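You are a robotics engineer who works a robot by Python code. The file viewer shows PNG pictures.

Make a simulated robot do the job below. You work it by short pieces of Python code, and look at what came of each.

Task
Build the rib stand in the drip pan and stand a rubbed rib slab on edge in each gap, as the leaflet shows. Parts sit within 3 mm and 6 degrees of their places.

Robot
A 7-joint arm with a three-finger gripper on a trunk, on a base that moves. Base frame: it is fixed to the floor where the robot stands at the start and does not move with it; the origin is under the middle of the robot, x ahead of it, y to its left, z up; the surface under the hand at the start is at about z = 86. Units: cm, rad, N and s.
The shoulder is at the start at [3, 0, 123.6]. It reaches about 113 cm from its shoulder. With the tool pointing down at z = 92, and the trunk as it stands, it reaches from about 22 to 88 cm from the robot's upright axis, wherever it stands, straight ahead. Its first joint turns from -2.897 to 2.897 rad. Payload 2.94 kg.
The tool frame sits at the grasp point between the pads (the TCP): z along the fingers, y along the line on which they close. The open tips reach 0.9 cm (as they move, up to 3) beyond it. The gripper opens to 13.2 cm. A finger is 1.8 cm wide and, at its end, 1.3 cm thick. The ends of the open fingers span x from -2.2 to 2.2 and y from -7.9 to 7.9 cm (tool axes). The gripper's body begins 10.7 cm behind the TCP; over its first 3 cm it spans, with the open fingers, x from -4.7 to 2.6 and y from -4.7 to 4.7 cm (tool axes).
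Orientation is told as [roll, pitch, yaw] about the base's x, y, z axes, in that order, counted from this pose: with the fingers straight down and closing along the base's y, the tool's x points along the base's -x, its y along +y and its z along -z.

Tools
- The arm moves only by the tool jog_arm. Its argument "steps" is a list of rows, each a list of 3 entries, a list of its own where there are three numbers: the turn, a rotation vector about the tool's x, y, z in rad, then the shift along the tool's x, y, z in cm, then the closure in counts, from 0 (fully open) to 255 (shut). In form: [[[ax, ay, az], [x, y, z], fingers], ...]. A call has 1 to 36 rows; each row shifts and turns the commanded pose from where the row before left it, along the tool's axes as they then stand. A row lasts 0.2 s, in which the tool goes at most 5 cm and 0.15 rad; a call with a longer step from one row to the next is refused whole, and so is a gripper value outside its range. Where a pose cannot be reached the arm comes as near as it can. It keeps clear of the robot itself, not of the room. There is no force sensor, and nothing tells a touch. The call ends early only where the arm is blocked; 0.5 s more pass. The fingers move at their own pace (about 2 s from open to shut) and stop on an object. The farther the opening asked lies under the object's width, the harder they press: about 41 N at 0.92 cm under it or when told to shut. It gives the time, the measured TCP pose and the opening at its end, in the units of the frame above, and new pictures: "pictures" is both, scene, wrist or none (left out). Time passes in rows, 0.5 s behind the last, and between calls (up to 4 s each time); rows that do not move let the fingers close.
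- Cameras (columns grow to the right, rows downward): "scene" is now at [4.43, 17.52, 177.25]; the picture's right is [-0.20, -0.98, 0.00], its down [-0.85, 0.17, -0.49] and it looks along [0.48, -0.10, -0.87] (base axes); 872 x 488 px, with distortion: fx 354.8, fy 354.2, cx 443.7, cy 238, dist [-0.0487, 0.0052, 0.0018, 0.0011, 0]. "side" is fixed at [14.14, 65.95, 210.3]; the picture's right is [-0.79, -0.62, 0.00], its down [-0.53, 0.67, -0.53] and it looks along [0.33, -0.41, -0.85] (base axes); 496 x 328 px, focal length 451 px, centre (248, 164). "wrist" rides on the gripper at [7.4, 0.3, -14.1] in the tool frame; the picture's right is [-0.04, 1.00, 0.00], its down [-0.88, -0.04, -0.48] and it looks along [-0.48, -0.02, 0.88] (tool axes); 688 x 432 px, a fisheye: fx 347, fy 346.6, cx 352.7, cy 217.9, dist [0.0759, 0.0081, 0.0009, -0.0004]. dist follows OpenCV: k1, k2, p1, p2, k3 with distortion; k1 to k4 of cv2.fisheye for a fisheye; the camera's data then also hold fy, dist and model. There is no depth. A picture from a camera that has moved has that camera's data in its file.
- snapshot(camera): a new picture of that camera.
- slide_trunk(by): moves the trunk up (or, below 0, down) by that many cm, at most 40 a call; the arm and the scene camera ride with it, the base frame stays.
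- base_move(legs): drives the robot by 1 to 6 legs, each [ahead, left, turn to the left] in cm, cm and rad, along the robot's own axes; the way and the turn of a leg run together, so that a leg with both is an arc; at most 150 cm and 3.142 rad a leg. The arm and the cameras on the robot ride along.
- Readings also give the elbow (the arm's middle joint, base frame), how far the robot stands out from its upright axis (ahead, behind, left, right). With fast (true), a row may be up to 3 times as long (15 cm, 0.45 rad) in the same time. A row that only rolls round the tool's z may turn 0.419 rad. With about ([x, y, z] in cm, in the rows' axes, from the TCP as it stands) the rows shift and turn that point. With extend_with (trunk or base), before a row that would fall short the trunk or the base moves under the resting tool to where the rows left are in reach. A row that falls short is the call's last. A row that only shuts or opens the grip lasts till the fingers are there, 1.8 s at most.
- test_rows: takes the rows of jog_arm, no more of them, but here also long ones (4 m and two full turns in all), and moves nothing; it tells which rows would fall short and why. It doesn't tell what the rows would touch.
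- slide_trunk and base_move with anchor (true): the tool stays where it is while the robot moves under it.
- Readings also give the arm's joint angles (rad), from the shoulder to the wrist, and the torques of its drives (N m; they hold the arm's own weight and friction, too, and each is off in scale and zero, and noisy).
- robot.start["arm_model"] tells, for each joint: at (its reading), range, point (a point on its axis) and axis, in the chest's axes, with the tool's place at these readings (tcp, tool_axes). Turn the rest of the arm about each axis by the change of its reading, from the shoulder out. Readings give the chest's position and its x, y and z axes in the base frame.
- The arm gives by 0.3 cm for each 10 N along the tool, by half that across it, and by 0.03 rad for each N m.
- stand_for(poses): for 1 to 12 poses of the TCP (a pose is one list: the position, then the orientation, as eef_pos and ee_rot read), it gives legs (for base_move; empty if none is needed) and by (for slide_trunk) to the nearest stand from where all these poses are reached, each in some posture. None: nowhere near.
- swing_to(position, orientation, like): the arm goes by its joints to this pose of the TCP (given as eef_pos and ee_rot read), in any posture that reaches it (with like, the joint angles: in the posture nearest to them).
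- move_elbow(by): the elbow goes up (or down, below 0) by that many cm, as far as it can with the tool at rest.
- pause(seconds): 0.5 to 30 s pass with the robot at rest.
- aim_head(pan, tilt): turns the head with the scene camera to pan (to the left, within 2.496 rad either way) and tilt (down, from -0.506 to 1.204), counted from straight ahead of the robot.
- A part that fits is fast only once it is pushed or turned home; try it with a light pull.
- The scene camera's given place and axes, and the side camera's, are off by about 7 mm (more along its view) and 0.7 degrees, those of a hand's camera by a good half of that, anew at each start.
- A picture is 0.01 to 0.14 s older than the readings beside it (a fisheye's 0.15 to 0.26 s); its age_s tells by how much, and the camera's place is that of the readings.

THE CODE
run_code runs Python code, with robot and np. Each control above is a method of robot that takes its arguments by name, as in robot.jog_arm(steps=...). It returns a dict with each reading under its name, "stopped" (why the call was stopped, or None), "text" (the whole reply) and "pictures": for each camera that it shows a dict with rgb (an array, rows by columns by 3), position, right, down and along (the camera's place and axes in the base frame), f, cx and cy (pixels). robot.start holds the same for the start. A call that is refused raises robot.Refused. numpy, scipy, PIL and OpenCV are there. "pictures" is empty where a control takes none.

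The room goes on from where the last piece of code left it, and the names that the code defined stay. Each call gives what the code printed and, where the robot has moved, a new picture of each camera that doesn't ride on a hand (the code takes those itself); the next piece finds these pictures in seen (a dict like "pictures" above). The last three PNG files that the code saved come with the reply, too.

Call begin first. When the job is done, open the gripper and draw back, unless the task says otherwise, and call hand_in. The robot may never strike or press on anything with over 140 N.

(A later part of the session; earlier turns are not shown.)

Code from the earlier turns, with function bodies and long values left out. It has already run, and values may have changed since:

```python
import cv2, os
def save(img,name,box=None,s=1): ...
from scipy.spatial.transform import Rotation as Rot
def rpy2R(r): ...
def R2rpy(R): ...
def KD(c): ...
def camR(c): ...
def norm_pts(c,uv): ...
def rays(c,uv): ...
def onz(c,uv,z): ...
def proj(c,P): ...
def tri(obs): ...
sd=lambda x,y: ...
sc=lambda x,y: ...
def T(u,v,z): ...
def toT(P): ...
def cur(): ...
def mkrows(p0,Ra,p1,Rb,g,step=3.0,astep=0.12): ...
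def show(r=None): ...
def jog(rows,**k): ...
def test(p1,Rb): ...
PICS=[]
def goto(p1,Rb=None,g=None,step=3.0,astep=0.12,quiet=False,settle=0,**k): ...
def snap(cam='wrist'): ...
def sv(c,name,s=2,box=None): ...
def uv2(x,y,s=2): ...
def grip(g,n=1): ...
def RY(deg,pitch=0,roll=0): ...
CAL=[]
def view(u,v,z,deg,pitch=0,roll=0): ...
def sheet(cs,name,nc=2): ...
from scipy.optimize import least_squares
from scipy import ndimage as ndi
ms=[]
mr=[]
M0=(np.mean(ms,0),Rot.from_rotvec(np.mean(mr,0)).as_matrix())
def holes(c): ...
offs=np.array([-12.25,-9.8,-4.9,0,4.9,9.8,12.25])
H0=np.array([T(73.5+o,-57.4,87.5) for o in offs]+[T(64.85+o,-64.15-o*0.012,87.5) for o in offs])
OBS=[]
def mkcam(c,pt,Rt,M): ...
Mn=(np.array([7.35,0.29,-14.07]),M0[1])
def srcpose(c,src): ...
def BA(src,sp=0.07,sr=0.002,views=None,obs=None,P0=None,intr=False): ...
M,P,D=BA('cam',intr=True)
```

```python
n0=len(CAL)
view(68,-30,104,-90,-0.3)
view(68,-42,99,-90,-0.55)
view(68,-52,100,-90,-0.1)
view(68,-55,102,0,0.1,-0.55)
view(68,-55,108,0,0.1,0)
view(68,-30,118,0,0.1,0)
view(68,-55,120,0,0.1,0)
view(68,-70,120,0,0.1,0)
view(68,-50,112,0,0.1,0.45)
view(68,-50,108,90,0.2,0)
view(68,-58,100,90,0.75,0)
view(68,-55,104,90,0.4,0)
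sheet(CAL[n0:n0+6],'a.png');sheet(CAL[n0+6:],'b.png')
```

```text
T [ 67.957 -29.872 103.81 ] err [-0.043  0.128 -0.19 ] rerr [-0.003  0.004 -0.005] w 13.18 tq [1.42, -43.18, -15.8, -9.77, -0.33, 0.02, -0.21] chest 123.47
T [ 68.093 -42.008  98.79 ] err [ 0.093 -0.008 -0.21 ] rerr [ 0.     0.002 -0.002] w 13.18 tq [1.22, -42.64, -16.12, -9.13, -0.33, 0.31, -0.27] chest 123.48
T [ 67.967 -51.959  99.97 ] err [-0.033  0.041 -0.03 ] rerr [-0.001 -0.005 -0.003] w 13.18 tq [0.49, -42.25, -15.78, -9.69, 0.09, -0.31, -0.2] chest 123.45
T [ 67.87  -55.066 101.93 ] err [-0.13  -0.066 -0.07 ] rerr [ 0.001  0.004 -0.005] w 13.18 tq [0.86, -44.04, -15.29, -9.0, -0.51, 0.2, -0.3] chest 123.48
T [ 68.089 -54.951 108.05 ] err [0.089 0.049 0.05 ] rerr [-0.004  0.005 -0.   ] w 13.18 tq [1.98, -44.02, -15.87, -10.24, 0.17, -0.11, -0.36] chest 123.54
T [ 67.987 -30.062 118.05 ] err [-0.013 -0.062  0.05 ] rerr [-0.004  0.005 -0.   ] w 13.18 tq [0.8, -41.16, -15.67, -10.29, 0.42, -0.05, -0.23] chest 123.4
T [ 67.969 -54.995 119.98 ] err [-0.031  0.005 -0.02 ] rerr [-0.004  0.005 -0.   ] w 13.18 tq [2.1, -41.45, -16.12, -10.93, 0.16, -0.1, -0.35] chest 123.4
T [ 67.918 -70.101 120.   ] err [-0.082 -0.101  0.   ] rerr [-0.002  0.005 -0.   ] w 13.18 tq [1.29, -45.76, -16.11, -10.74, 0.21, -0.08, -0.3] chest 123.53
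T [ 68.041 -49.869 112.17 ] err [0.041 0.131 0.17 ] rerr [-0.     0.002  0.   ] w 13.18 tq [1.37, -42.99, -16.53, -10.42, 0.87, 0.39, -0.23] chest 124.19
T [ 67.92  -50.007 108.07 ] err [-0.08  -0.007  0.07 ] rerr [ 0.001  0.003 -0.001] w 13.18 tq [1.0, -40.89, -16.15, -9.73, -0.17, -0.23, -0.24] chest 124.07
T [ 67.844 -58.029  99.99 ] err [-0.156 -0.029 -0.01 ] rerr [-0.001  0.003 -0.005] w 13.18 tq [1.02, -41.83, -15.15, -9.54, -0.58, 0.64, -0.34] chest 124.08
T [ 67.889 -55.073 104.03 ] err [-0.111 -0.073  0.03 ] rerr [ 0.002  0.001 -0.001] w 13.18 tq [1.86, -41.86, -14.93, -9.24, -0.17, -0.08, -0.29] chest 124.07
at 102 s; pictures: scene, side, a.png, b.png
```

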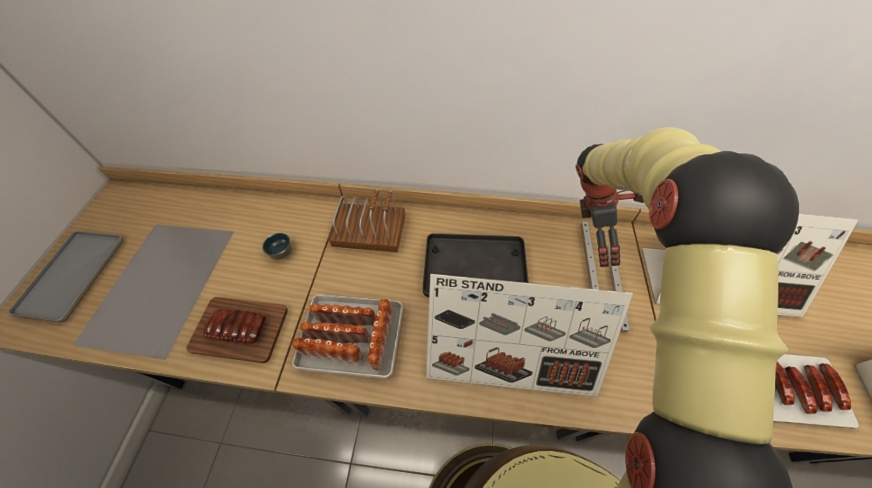

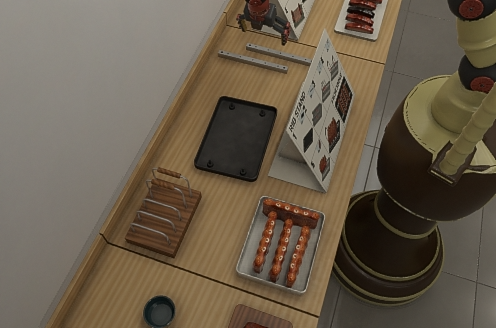

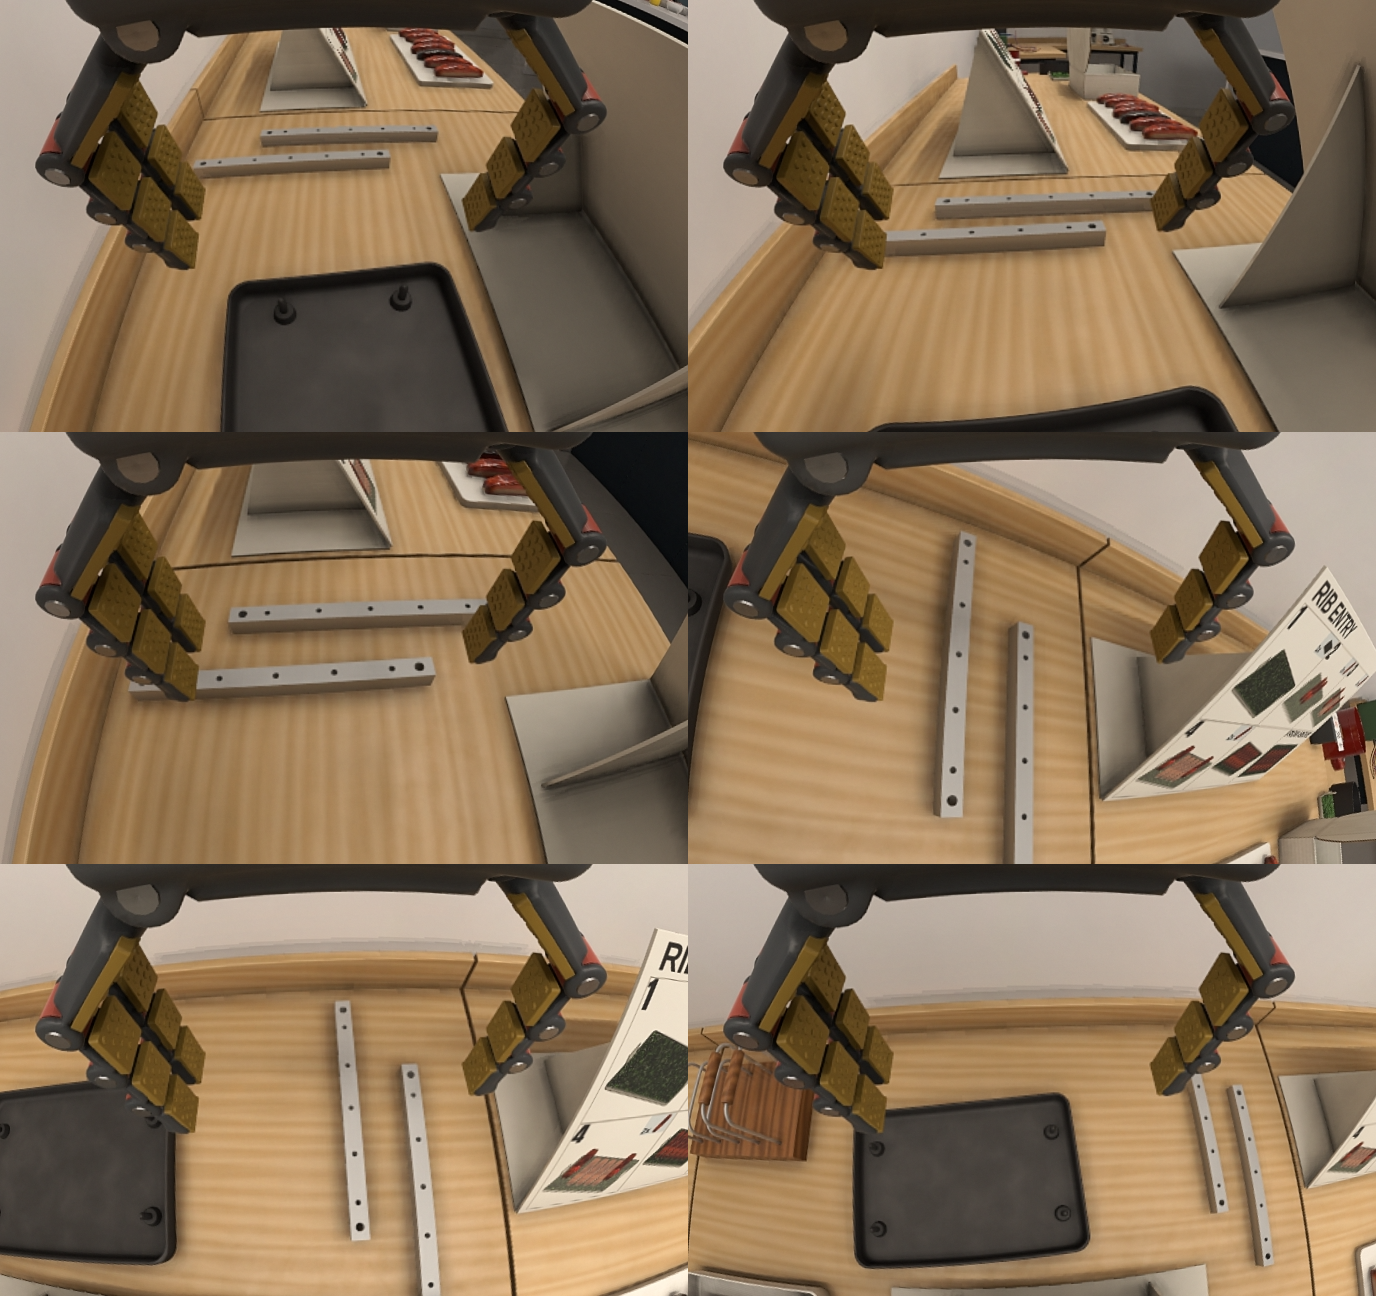

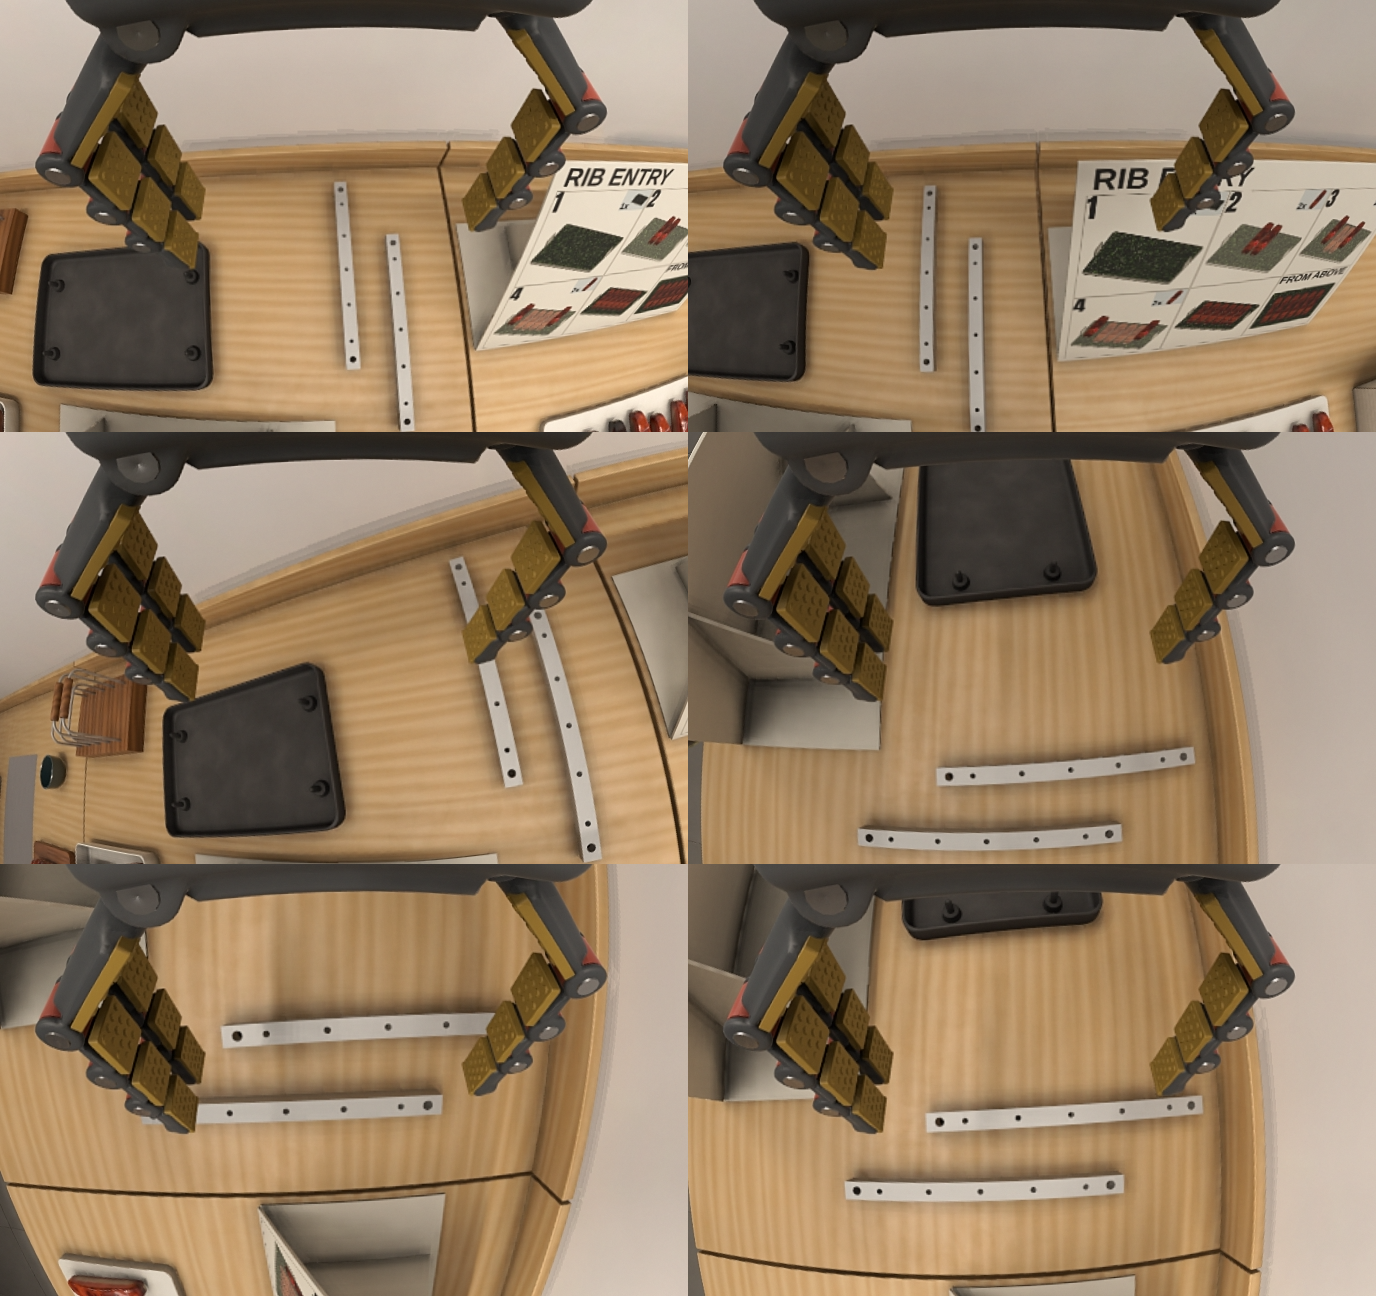

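```python
_sp=srcpose
def srcpose(c,src):
    if src=='avg':
        ps=[_sp(c,s) for s in('tool','cam','cmd')]; wts=[0.4,0.3,0.3]
        return sum(w*p_[0] for w,p_ in zip(wts,ps)),Rot.from_matrix([p_[1] for p_ in ps]).mean([0.45,0.45,0.1]).as_matrix()
    return _sp(c,src)
def CC(c,src='avg'): return mkcam(c,*srcpose(c,src),MM)
MM=M
VW=CAL[:9]+CAL[n0:]; OBS=[]
for k,c in enumerate(VW):
    h=holes(c); pr=proj(CC(c),P); es=[]
    for j,q in enumerate(pr):
        dd=np.linalg.norm(h[:,:2]-q,axis=1); i=dd.argmin()
        if dd[i]<6: es.append((j,h[i,:2],h[i,:2]-q))
    md=np.median([e[2] for e in es],0)
    es=[e for e in es if np.linalg.norm(e[2]-md)<2]
    OBS+=[(k,e[0],e[1]) for e in es]; print(k,len(es),md)
for src in ['tool','cam','cmd','avg']:
    M,P1,D=BA(src,views=VW,obs=OBS,P0=P,sp=0.06); print(toT(P1)[[0,3,6,7,10,13]])
MM=M; HP=P1; print(toT(HP)); print(np.linalg.norm(np.diff(HP,axis=0),axis=1)); print(D)
```

```text
0 13 [0.12  0.641]
1 13 [0.845 0.878]
2 12 [1.427 2.276]
3 14 [0.007 0.122]
4 12 [0.075 0.312]
5 12 [ 0.426 -0.879]
6 13 [0.476 0.698]
7 12 [1.111 0.267]
8 14 [1.001 0.402]
9 11 [0.947 1.351]
10 12 [0.868 2.166]
11 11 [0.811 0.92 ]
12 12 [ 0.228 -0.478]
13 13 [0.975 0.479]
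14 12 [0.144 0.878]
15 14 [ 0.88  -0.425]
16 14 [ 1.274 -0.408]
17 12 [1.334 0.587]
18 14 [0.835 0.542]
19 10 [ 0.31 -0.21]
20 14 [ 0.5   -0.096]
tool cost 46.71062822909184 px 0.09591657548064726 mount [ 0.124  0.063 -0.172  0.002  0.008  0.007  0.    -0.    -0.   ] sd [0.047 0.038 0.078 0.001 0.001 0.002 0.    0.001 0.001] Dstd [0.058 0.038 0.046 0.001 0.001 0.001]
[[ 60.425 -57.346  87.948]
 [ 72.655 -57.211  87.925]
 [ 84.912 -57.07   87.892]
 [ 51.707 -63.877  87.956]
 [ 63.921 -63.994  87.938]
 [ 76.157 -64.107  87.921]]
cam cost 59.65042087126693 px 0.0992656837613823 mount [ 0.154  0.037 -0.172  0.002  0.008  0.007  0.    -0.    -0.   ] sd [0.048 0.04  0.082 0.001 0.001 0.002 0.    0.001 0.001] Dstd [0.07  0.044 0.077 0.001 0.001 0.001]
[[ 60.427 -57.423  87.899]
 [ 72.662 -57.296  87.876]
 [ 84.912 -57.162  87.848]
 [ 51.695 -63.954  87.902]
 [ 63.919 -64.078  87.885]
 [ 76.16  -64.197  87.868]]
cmd cost 61.77437726953049 px 0.096559962571124 mount [ 0.069  0.097 -0.055  0.003  0.009  0.004  0.     0.    -0.   ] sd [0.048 0.039 0.081 0.001 0.001 0.002 0.    0.001 0.001] Dstd [0.043 0.049 0.062 0.002 0.001 0.002]
[[ 60.544 -57.386  87.926]
 [ 72.733 -57.203  87.902]
 [ 84.958 -57.017  87.864]
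 [ 51.884 -63.926  87.92 ]
 [ 64.054 -64.     87.905]
 [ 76.258 -64.07   87.877]]
avg cost 41.50055294054118 px 0.09601180703517545 mount [ 0.119  0.064 -0.134  0.002  0.008  0.006  0.    -0.    -0.   ] sd [0.044 0.037 0.075 0.001 0.001 0.002 0.    0.001 0.001] Dstd [0.047 0.024 0.044 0.001 0.001 0.001]
[[ 60.45  -57.384  87.924]
 [ 72.67  -57.238  87.897]
 [ 84.913 -57.088  87.861]
 [ 51.742 -63.917  87.93 ]
 [ 63.947 -64.025  87.909]
 [ 76.175 -64.128  87.886]]
[[ 60.45  -57.384  87.924]
 [ 62.853 -57.355  87.916]
 [ 67.757 -57.297  87.903]
 [ 72.67  -57.238  87.897]
 [ 77.59  -57.18   87.882]
 [ 82.506 -57.123  87.868]
 [ 84.913 -57.088  87.861]
 [ 51.742 -63.917  87.93 ]
 [ 54.149 -63.935  87.94 ]
 [ 59.044 -63.975  87.924]
 [ 63.947 -64.025  87.909]
 [ 68.856 -64.062  87.907]
 [ 73.776 -64.111  87.886]
 [ 76.175 -64.128  87.886]]
[ 2.403  4.905  4.913  4.92   4.916  2.407 33.867  2.408  4.895  4.903  4.909  4.921  2.399]
[[-0.045  0.055  0.024  0.001  0.001  0.001]
 [-0.049  0.026  0.024  0.    -0.    -0.001]
 [-0.145 -0.044  0.021  0.    -0.    -0.001]
 [ 0.065  0.022 -0.055  0.     0.    -0.001]
 [ 0.047 -0.    -0.025  0.    -0.001 -0.001]
 [-0.012 -0.049  0.05  -0.001 -0.    -0.001]
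 [ 0.011  0.    -0.035  0.     0.001  0.   ]
 [ 0.076 -0.019 -0.053 -0.    -0.     0.001]
 [ 0.034  0.004  0.022  0.    -0.001  0.001]
 [-0.005 -0.037 -0.028  0.     0.001  0.001]
 [-0.033 -0.012 -0.073  0.001  0.001  0.   ]
 [-0.022  0.007 -0.051  0.     0.    -0.001]
 [ 0.04   0.005  0.028 -0.     0.     0.003]
 [-0.022 -0.014  0.023  0.     0.     0.001]
 [-0.002 -0.004  0.013 -0.     0.001  0.   ]
 [ 0.029  0.007  0.028  0.    -0.002 -0.001]
 [ 0.01   0.014 -0.007  0.    -0.    -0.001]
 [-0.02  -0.005  0.099 -0.001  0.     0.001]
 [ 0.034 -0.004  0.017 -0.    -0.001  0.001]
 [-0.037  0.017  0.024  0.     0.    -0.001]
 [ 0.002  0.025 -0.081  0.     0.    -0.   ]]
at 102 s; pictures: none, as the robot has not moved
```

```python
def ortho(cc,ctr,a,b,ha,hb,ppc):
    # picture of the plane ctr + s*a (right) + t*b (up)
    s=(np.arange(int(2*ha*ppc))+0.5)/ppc-ha; t=hb-(np.arange(int(2*hb*ppc))+0.5)/ppc
    S,Tt=np.meshgrid(s,t); Pw=ctr+S[...,None]*a+Tt[...,None]*b
    uv=proj(cc,Pw.reshape(-1,3)).reshape(*S.shape,2).astype(np.float32)
    return cv2.remap(cc['rgb'],uv[...,0],uv[...,1],cv2.INTER_CUBIC)
def crop(cc,Pw,h=20,s=6,gain=1,marks=None,rot=True):
    q=proj(cc,Pw)[0]
    g=(np.arange(2*h*s)+0.5)/s-h; sg=-1 if rot else 1
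    X,Y=np.meshgrid(q[0]+sg*g,q[1]+sg*g)
    im=cv2.remap(cc['rgb'],X.astype(np.float32),Y.astype(np.float32),cv2.INTER_CUBIC)
    im=np.clip(im.astype(float)*gain,0,255).astype(np.uint8)
    if marks is not None:
        for m in proj(cc,marks):
            x,y=((m-q)*sg+h)*s-0.5
            cv2.circle(im,(int(round(x)),int(round(y))),1,(0,255,0),-1)
    return im
PG=np.array([T(70.6,-10.2,87.2),T(59.6,-11,87.2),T(72.4,-34.5,87.2),T(61.4,-35.3,87.2)])
pv=[CAL[i] for i in(9,10,11,12,13,14)]
save(np.vstack([np.hstack([crop(CC(c),g,22,5,2.8) for c in pv]) for g in PG]),'a.png')
```

```text
at 102 s; pictures: a.png
```

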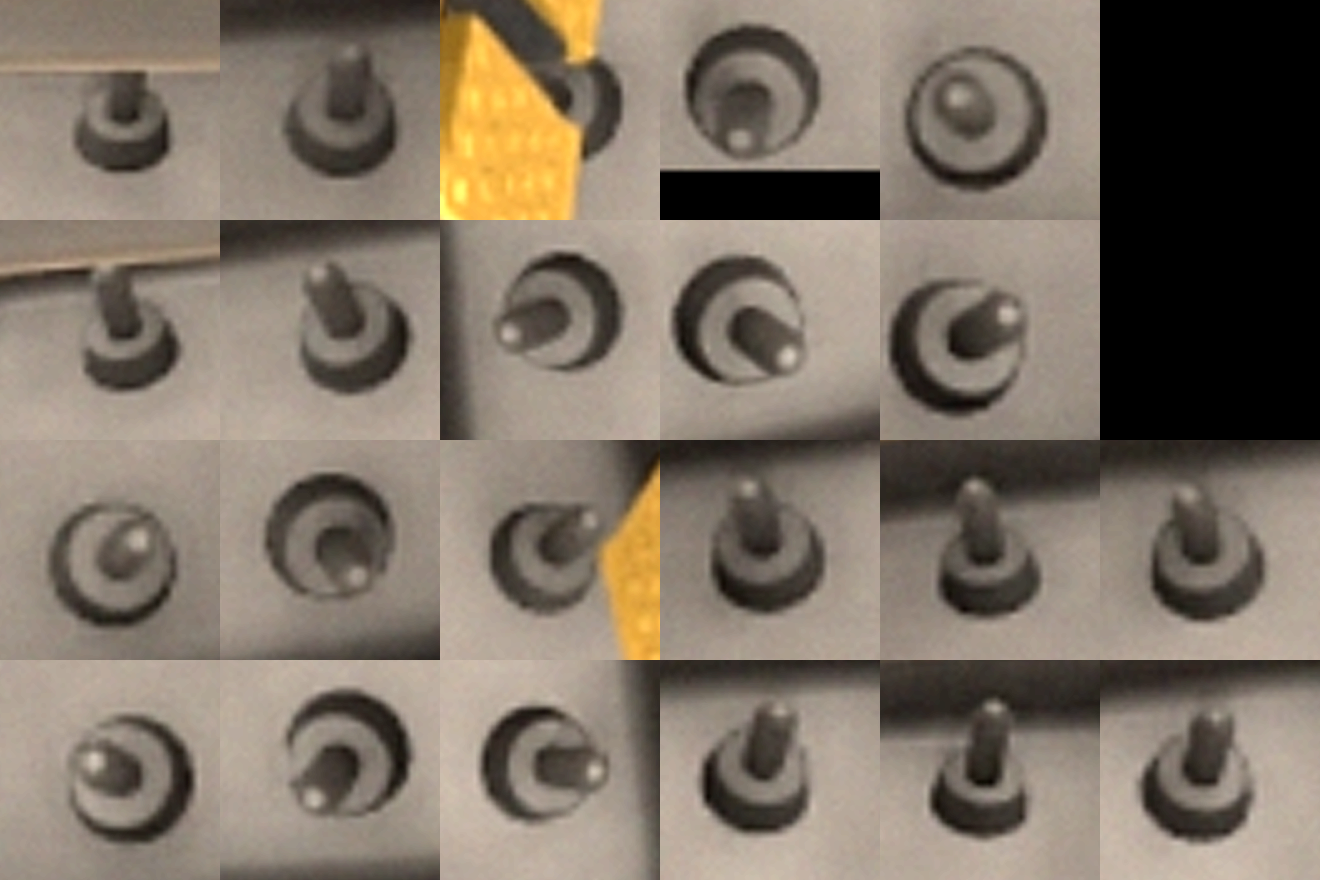

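```python
tips={0:{1:(352,52),3:(740,139),4:(958,96)},1:{0:(108,272),1:(318,271),2:(511,333),3:(789,356),4:(1008,314)},
2:{0:(138,541),1:(356,576),2:(588,520),3:(749,488),4:(976,486),5:(1187,492)},3:{0:(93,761),1:(314,799),2:(595,770),3:(775,710),4:(994,706),5:(1216,712)}}
ob=[];PT=[]
for j,dd in tips.items():
    o=[]
    for k,(x,y) in dd.items():
        cc=CC(pv[k]); q=proj(cc,PG[j])[0]; uv=q-((np.array([x-220*k,y-220*j])+0.5)/5-22); o.append((cc,uv)); ob.append((k,j,uv))
    Pp,res=tri(o); PT.append(Pp); print(toT(Pp),np.round(res,1).tolist())
PT=np.array(PT)
print([np.linalg.norm(PT[a]-PT[b]) for a,b in[(0,1),(2,3),(0,2),(1,3),(0,3),(1,2)]])
def circ(ctr,r,n=16): a=np.arange(n)*2*np.pi/n; return ctr+r*np.c_[np.cos(a),np.sin(a),0*a]
def atz(P_,z): return np.array([P_[0],P_[1],z])
save(np.vstack([np.hstack([crop(CC(c),atz(g,87.3),18,6,2.8,np.vstack([g[None],circ(atz(g,87.1),0.8),circ(atz(g,86.4),0.95)])) for c in pv]) for g in PT]),'a.png')
```

```text
[ 70.889 -10.213  89.085] [[-0.0, -0.8], [-0.3, -1.4], [0.3, 0.6]]
[ 59.858 -10.94   88.944] [[0.6, 0.5], [-0.2, -1.7], [0.5, 0.8], [-0.1, -0.9], [-0.4, 0.1]]
[ 72.523 -34.634  88.943] [[0.6, 0.1], [-0.1, -1.6], [0.1, 0.7], [-0.1, -1.5], [0.5, 0.7], [-0.8, -0.5]]
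[ 61.528 -35.371  88.99 ] [[0.1, -0.0], [-0.1, -1.4], [0.3, 0.6], [-0.8, -1.1], [0.1, 0.6], [-0.0, -0.5]]
[np.float64(11.05559987264403), np.float64(11.019382231916607), np.float64(24.475201575172996), np.float64(24.488363254116685), np.float64(26.8430916294294), np.float64(26.86597120576616)]
at 102 s; pictures: a.png
```

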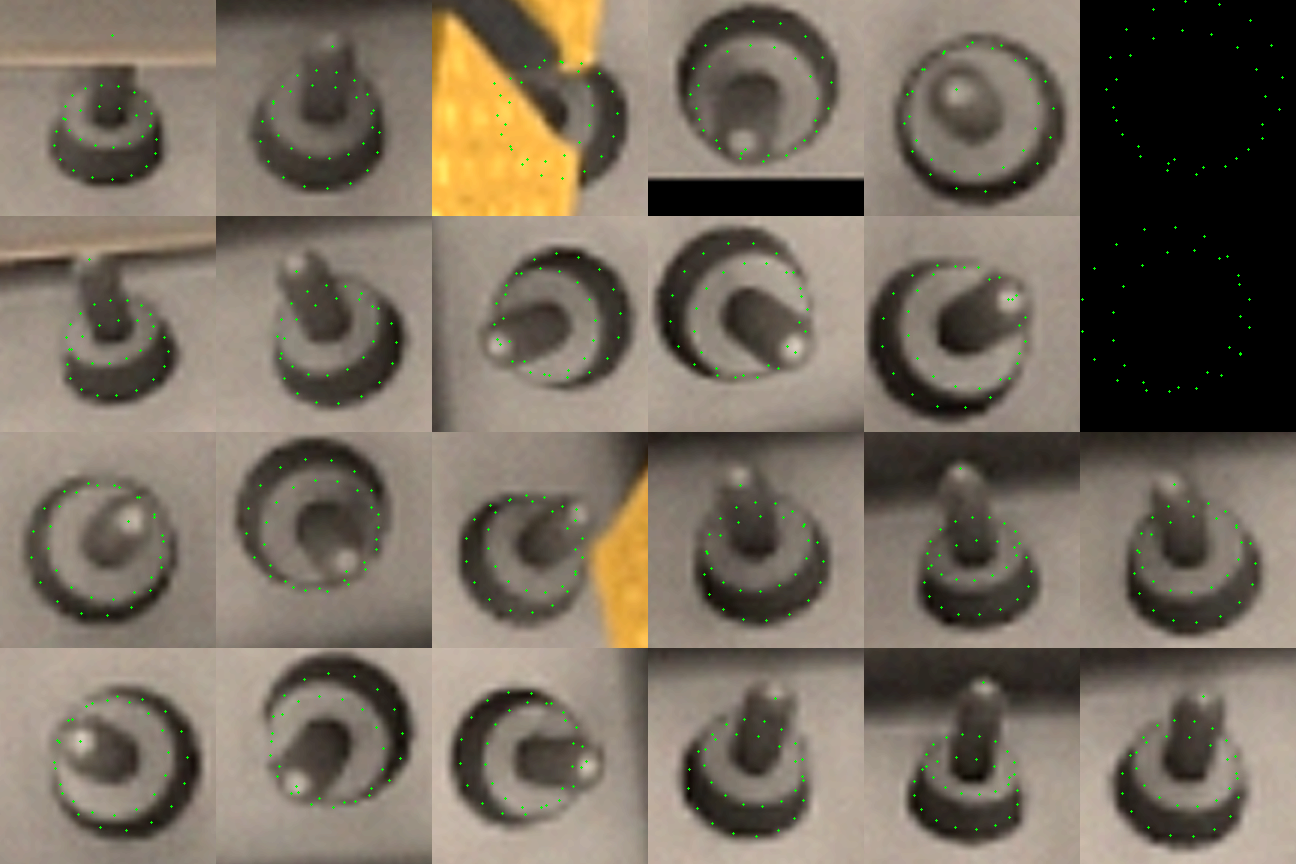

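```python
def TC(c): return mkcam(c,np.zeros(3),np.eye(3),MM)   # camera in the tool frame
print([(c['id'],c['w']) for c in PICS[:8]])
def grid(im,ha,hb,ppc,c0=(0,0),stepc=1,lab=True):
    im=im.copy()
    for s in np.arange(np.ceil((c0[0]-ha)/stepc)*stepc,c0[0]+ha,stepc):
        x=int(round((s-c0[0]+ha)*ppc-0.5)); ov=im.copy(); cv2.line(ov,(x,0),(x,im.shape[0]),(0,255,255),1); im=cv2.addWeighted(ov,0.35,im,0.65,0)
        if lab: cv2.putText(im,'%g'%round(s,2),(x+2,12),0,0.4,(0,0,255),1)
    for t in np.arange(np.ceil((c0[1]-hb)/stepc)*stepc,c0[1]+hb,stepc):
        y=int(round((hb-(t-c0[1]))*ppc-0.5)); ov=im.copy(); cv2.line(ov,(0,y),(im.shape[1],y),(0,255,255),1); im=cv2.addWeighted(ov,0.35,im,0.65,0)
        if lab: cv2.putText(im,'%g'%round(t,2),(2,y-2),0,0.4,(0,0,255),1)
    return im
ex,ey,ez=np.eye(3)
rows=[]
for xx in(0.9,2.2):
    rows.append(np.hstack([grid(ortho(TC(PICS[i]),np.array([xx,0,0]),-ey,-ez,4.4,5,50),4.4,5,50) for i in(2,3,4)]))
save(np.vstack(rows),'a.png')
```

```text
[(0, 13.19), (1, 13.19), (2, 5.42), (3, 2.29), (4, 1.01), (5, 0.0), (6, 13.18), (7, 13.18)]
at 102 s; pictures: a.png
```

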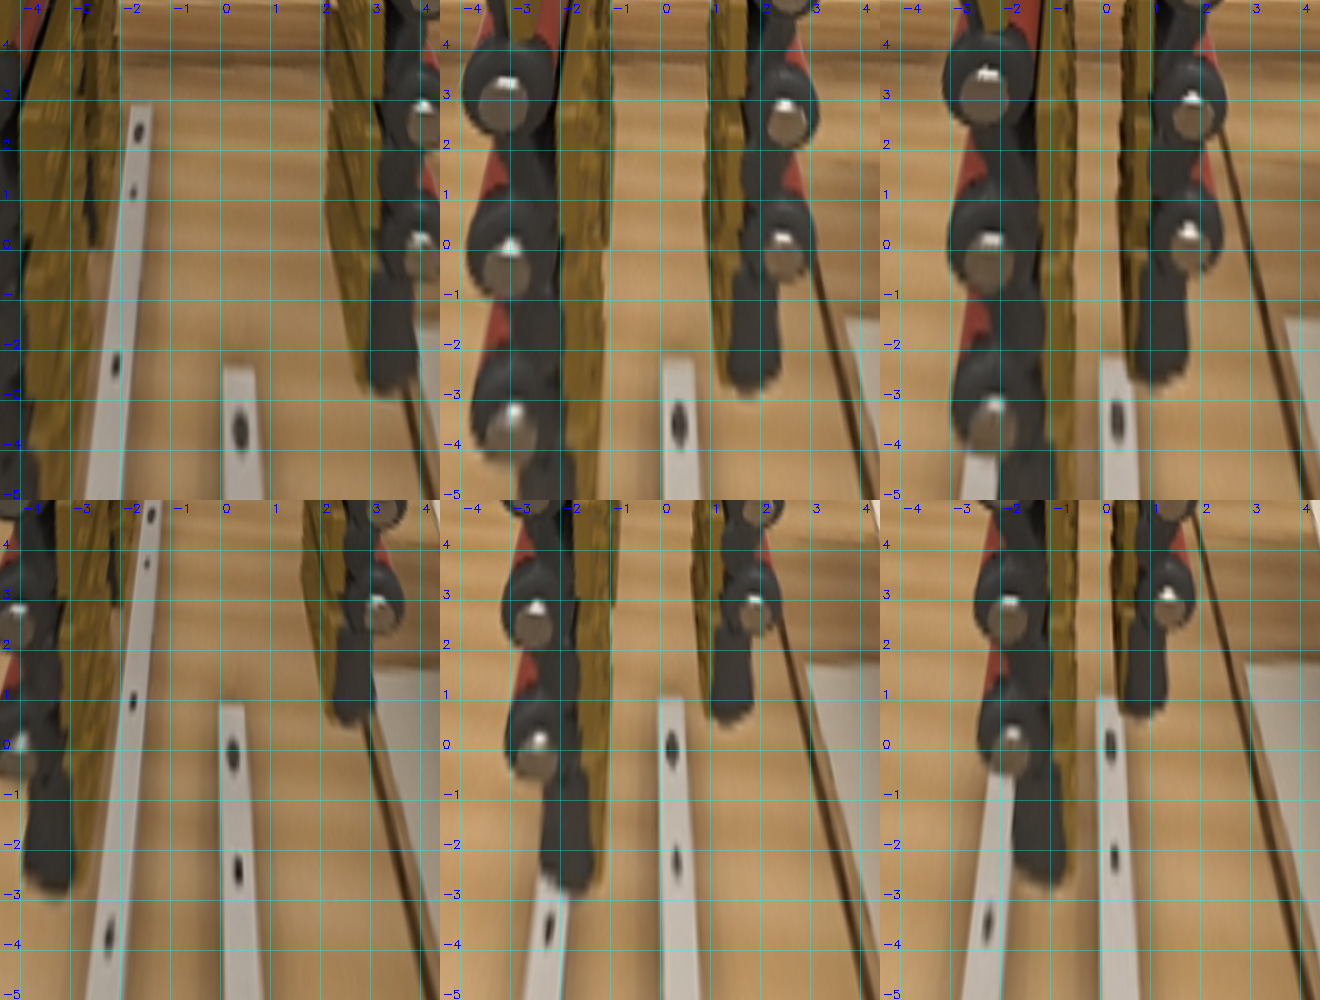

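```python
def gw(w): return int(round(255*(1-w/13.19)))
def railpose(H):
    ctr=H.mean(0); d=toT(H[-1]-H[0]); return ctr,np.degrees(np.arctan2(d[1],d[0]))
cA,aA=railpose(HP[:7]); cB,aB=railpose(HP[7:]); print(toT(cA),aA,toT(cB),aB)
goto(T(70,-55,104),RY(0),g=gw(4.6))
goto(atz(cA,94),RY(aA),settle=3)
c=snap()
def ov(c,P_,name,s=2,box=None,cc=None,col=(0,255,0)):
    cc=cc or CC(c); im=cv2.resize(np.rot90(c['rgb'],2).copy(),None,fx=s,fy=s,interpolation=cv2.INTER_CUBIC)
    for q in proj(cc,P_):
        cv2.circle(im,(int(round((687.5-q[0])*s-0.5)),int(round((431.5-q[1])*s-0.5))),2,col,-1)
    if box is not None: im=im[box[1]*s:box[3]*s,box[0]*s:box[2]*s]
    if name: save(im,name)
    return im
ov(c,HP,'a.png')
def match(c,cc,P_,tol=7):
    h=holes(c); pr=proj(cc,P_); out=[]
    for j,q in enumerate(pr):
        dd=np.linalg.norm(h[:,:2]-q,axis=1); i=dd.argmin()
        if dd[i]<tol: out.append((j,h[i,:2]))
    return out
for j,q in match(c,CC(c),HP): print(j,toT(onz(CC(c),q,HP[j,2])[0]-HP[j]))
```

```text
[ 72.677 -57.238  87.893] 0.6927795751811628 [ 63.956 -64.022  87.912] -0.4931159189843108
T [ 69.934 -54.846 104.15 ] err [-0.066  0.154  0.15 ] rerr [ 0.     0.002 -0.004] w 4.64 tq [0.45, -42.71, -15.94, -9.51, 0.28, -0.17, -0.25] chest 124.04
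T [ 72.658 -57.255  93.93 ] err [-0.019 -0.017 -0.07 ] rerr [0.003 0.002 0.003] w 4.64 tq [1.0, -47.93, -16.52, -9.57, 0.28, -0.25, -0.28] chest 124.1
1 [ 0.074 -0.03   0.   ]
2 [ 0.072 -0.023  0.   ]
3 [ 0.081 -0.023  0.   ]
4 [ 0.062 -0.022  0.   ]
5 [ 0.068 -0.023  0.   ]
6 [ 0.079 -0.027  0.   ]
10 [ 0.073 -0.028  0.   ]
11 [ 0.07  -0.028  0.   ]
12 [ 0.081 -0.029  0.   ]
at 106 s; pictures: scene, side, a.png
```

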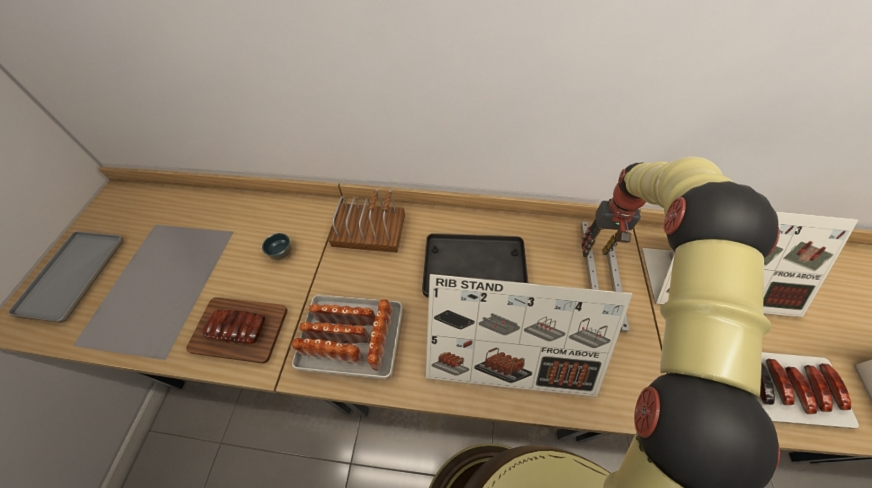

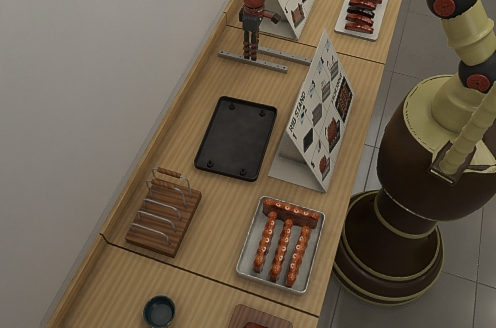

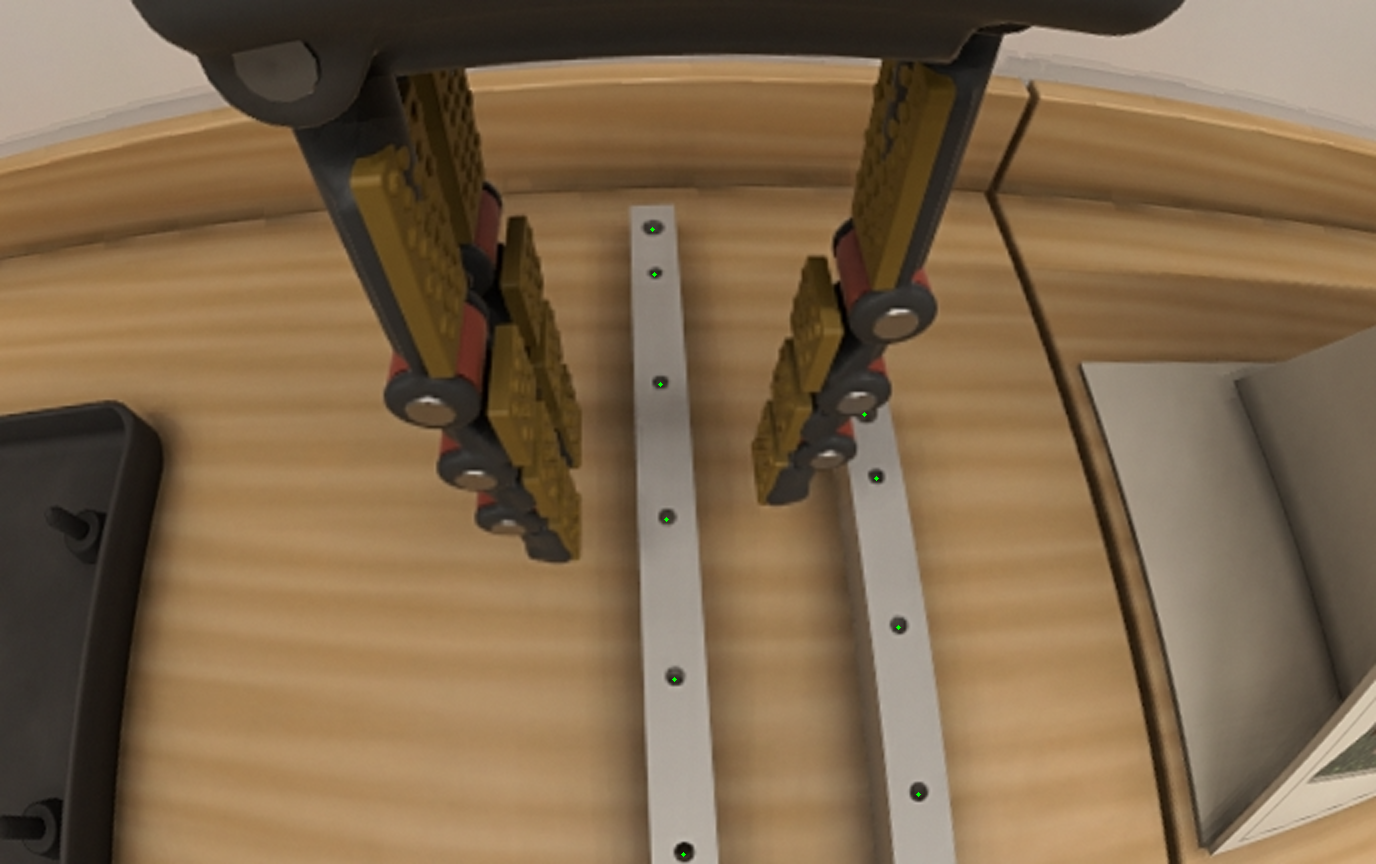

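```python
goto(atz(cA,90.5),step=1.5,settle=1)
goto(atz(cA,89.4),step=0.6,settle=2)
print(grip(gw(2.4)),grip(gw(0.8),2))
c1=snap()
goto(atz(cA,93),step=1.0,settle=3)
c2=snap()
ROFF=np.array([12.23,9.825,4.912,0,-4.912,-9.825,-12.23])
def railinhand(c,guess=(0,0,1.5)):
    cc=TC(c); P_=np.array([[guess[0]+o,guess[1],guess[2]] for o in ROFF]); m=match(c,cc,P_,9)
    js=[j for j,q in m]; uv=np.array([q for j,q in m])
    def pts(x): return x[:3]+np.outer(ROFF,[np.cos(x[3])*np.cos(x[4]),np.sin(x[3]),np.sin(x[4])])
    s=least_squares(lambda x:(proj(cc,pts(x)[js])-uv).ravel(),np.r_[guess,0,0])
    print('in hand',js,s.x,'res',np.abs(s.fun).max()); return s.x,pts(s.x)
x1,_=railinhand(c1);x2,hp=railinhand(c2)
ov(c2,hp,'a.png',cc=TC(c2))
```

```text
T [ 72.479 -57.129  90.5  ] err [-0.198  0.109  0.   ] rerr [0.003 0.002 0.003] w 4.64 tq [0.54, -47.49, -16.22, -9.61, 0.32, -0.33, -0.2] chest 124.11
T [ 72.675 -57.207  89.39 ] err [-0.002  0.031 -0.01 ] rerr [0.003 0.002 0.003] w 4.64 tq [1.6, -47.64, -16.52, -10.38, 0.32, -0.27, -0.27] chest 124.11
2.34 1.8
T [ 72.497 -57.294  93.06 ] err [-0.18  -0.056  0.06 ] rerr [-0.     0.006  0.001] w 1.8 tq [1.46, -50.03, -17.8, -9.29, 0.34, -0.27, -0.26] chest 124.1
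in hand [2, 3, 4, 5, 6] [-0.098 -0.011  1.391  0.001  0.001] res 0.15348558110514432
in hand [2, 3, 4, 5, 6] [-0.099 -0.01   1.394  0.001  0.002] res 0.16572121845752008
at 112 s; pictures: scene, side, a.png
```

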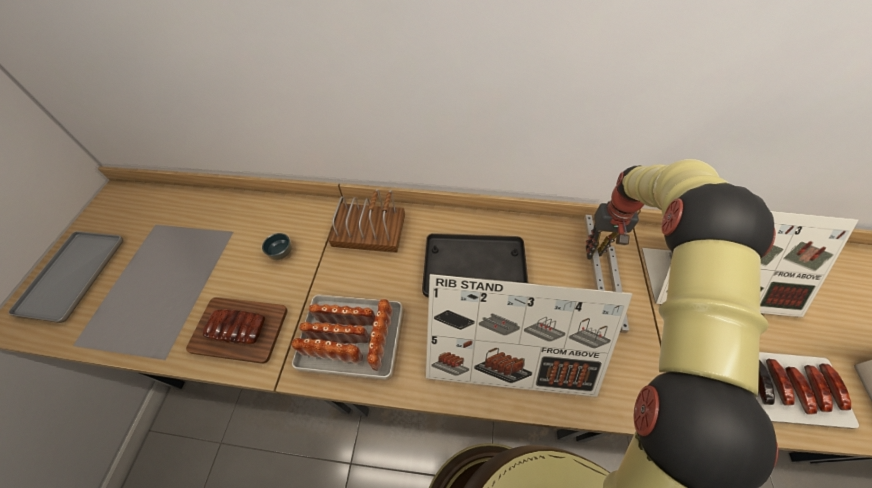

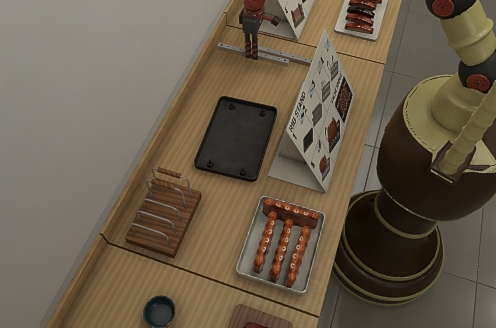

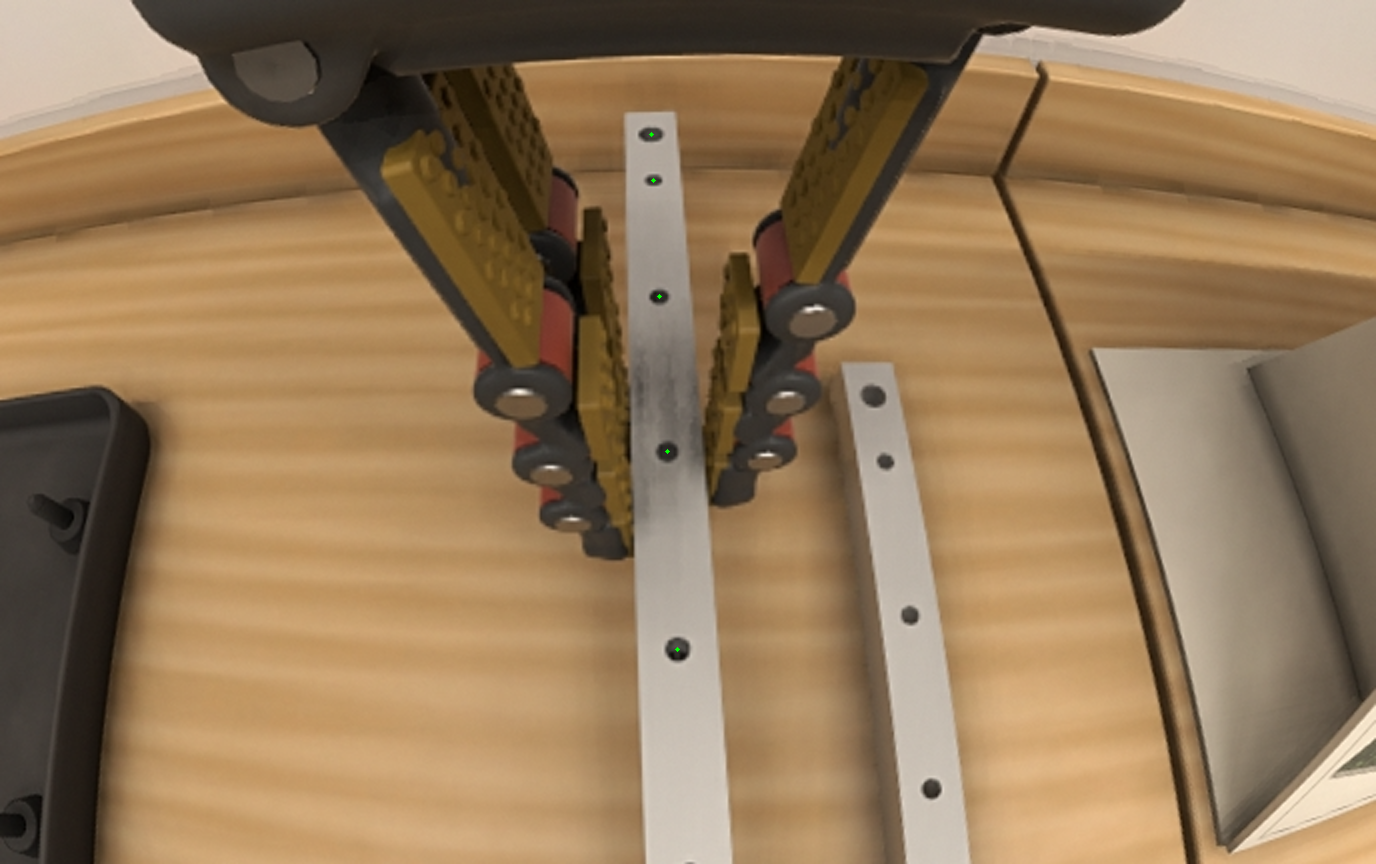

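```python
# pan model: rectangle fit
def panpts(x,z=89.0):
    a=x[2]; e1=T(np.cos(a),np.sin(a),0); e2=T(-np.sin(a),np.cos(a),0); c0=T(x[0],x[1],z)
    return np.array([c0+sa*5.51*e1+sb*12.23*e2 for sa,sb in[(1,1),(-1,1),(1,-1),(-1,-1)]])
s=least_squares(lambda x:(panpts(x)-PT)[:,:2].ravel(),[66,-23,0.06]); PAN=s.x; print(PAN,np.degrees(PAN[2]),s.fun)
PP=panpts(PAN); aP=np.degrees(PAN[2])
def railtarget(i,xin):
    R=RY(aP-90+np.degrees(xin[3])); ctr=(PP[i]+PP[i+2])/2
    return ctr-R@np.array([xin[0],xin[1],0]),R
tg,Rr=railtarget(0,x2)
goto(atz(cA,98))
goto(T(71,-42,98))
goto(T(71,-32,98),Rr)
goto(atz(tg,96),Rr)
goto(atz(tg,92.9),Rr,step=1.5,settle=3)
c=snap(); railinhand(c,x2[:3])
ov(c,np.vstack([PP]+[circ(atz(g,87.1),0.8) for g in PP]),'a.png')
```

```text
[ 66.2   -22.79    0.067] 3.8580522550629337 [-0.013 -0.008  0.026 -0.01  -0.007  0.011 -0.006  0.007]
T [ 72.413 -57.138  98.03 ] err [-0.264  0.1    0.03 ] rerr [-0.     0.006  0.001] w 1.8 tq [1.71, -47.94, -17.62, -10.25, 0.31, -0.12, -0.24] chest 124.1
T [ 70.845 -42.003  97.85 ] err [-0.155 -0.003 -0.15 ] rerr [0.002 0.005 0.001] w 1.8 tq [0.78, -45.4, -17.13, -9.83, 0.35, -0.18, -0.2] chest 124.09
T [ 71.007 -32.012  97.93 ] err [ 0.007 -0.012 -0.07 ] rerr [-0.006  0.005  0.005] w 1.8 tq [1.47, -45.47, -17.34, -9.58, 0.33, -0.28, -0.33] chest 124.09
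T [ 71.747 -22.399  96.08 ] err [ 0.046 -0.079  0.08 ] rerr [ 0.002  0.002 -0.004] w 1.8 tq [1.16, -47.89, -17.29, -10.76, 0.35, -0.36, -0.34] chest 124.09
T [ 71.671 -22.341  93.   ] err [-0.029 -0.021  0.1  ] rerr [ 0.001  0.002 -0.004] w 1.8 tq [1.44, -48.29, -17.08, -9.89, 0.25, -0.26, -0.31] chest 124.07
in hand [2, 3, 4, 5, 6] [-0.11  -0.017  1.435  0.001  0.005] res 0.31251251801165836
at 120 s; pictures: scene, side, a.png
```

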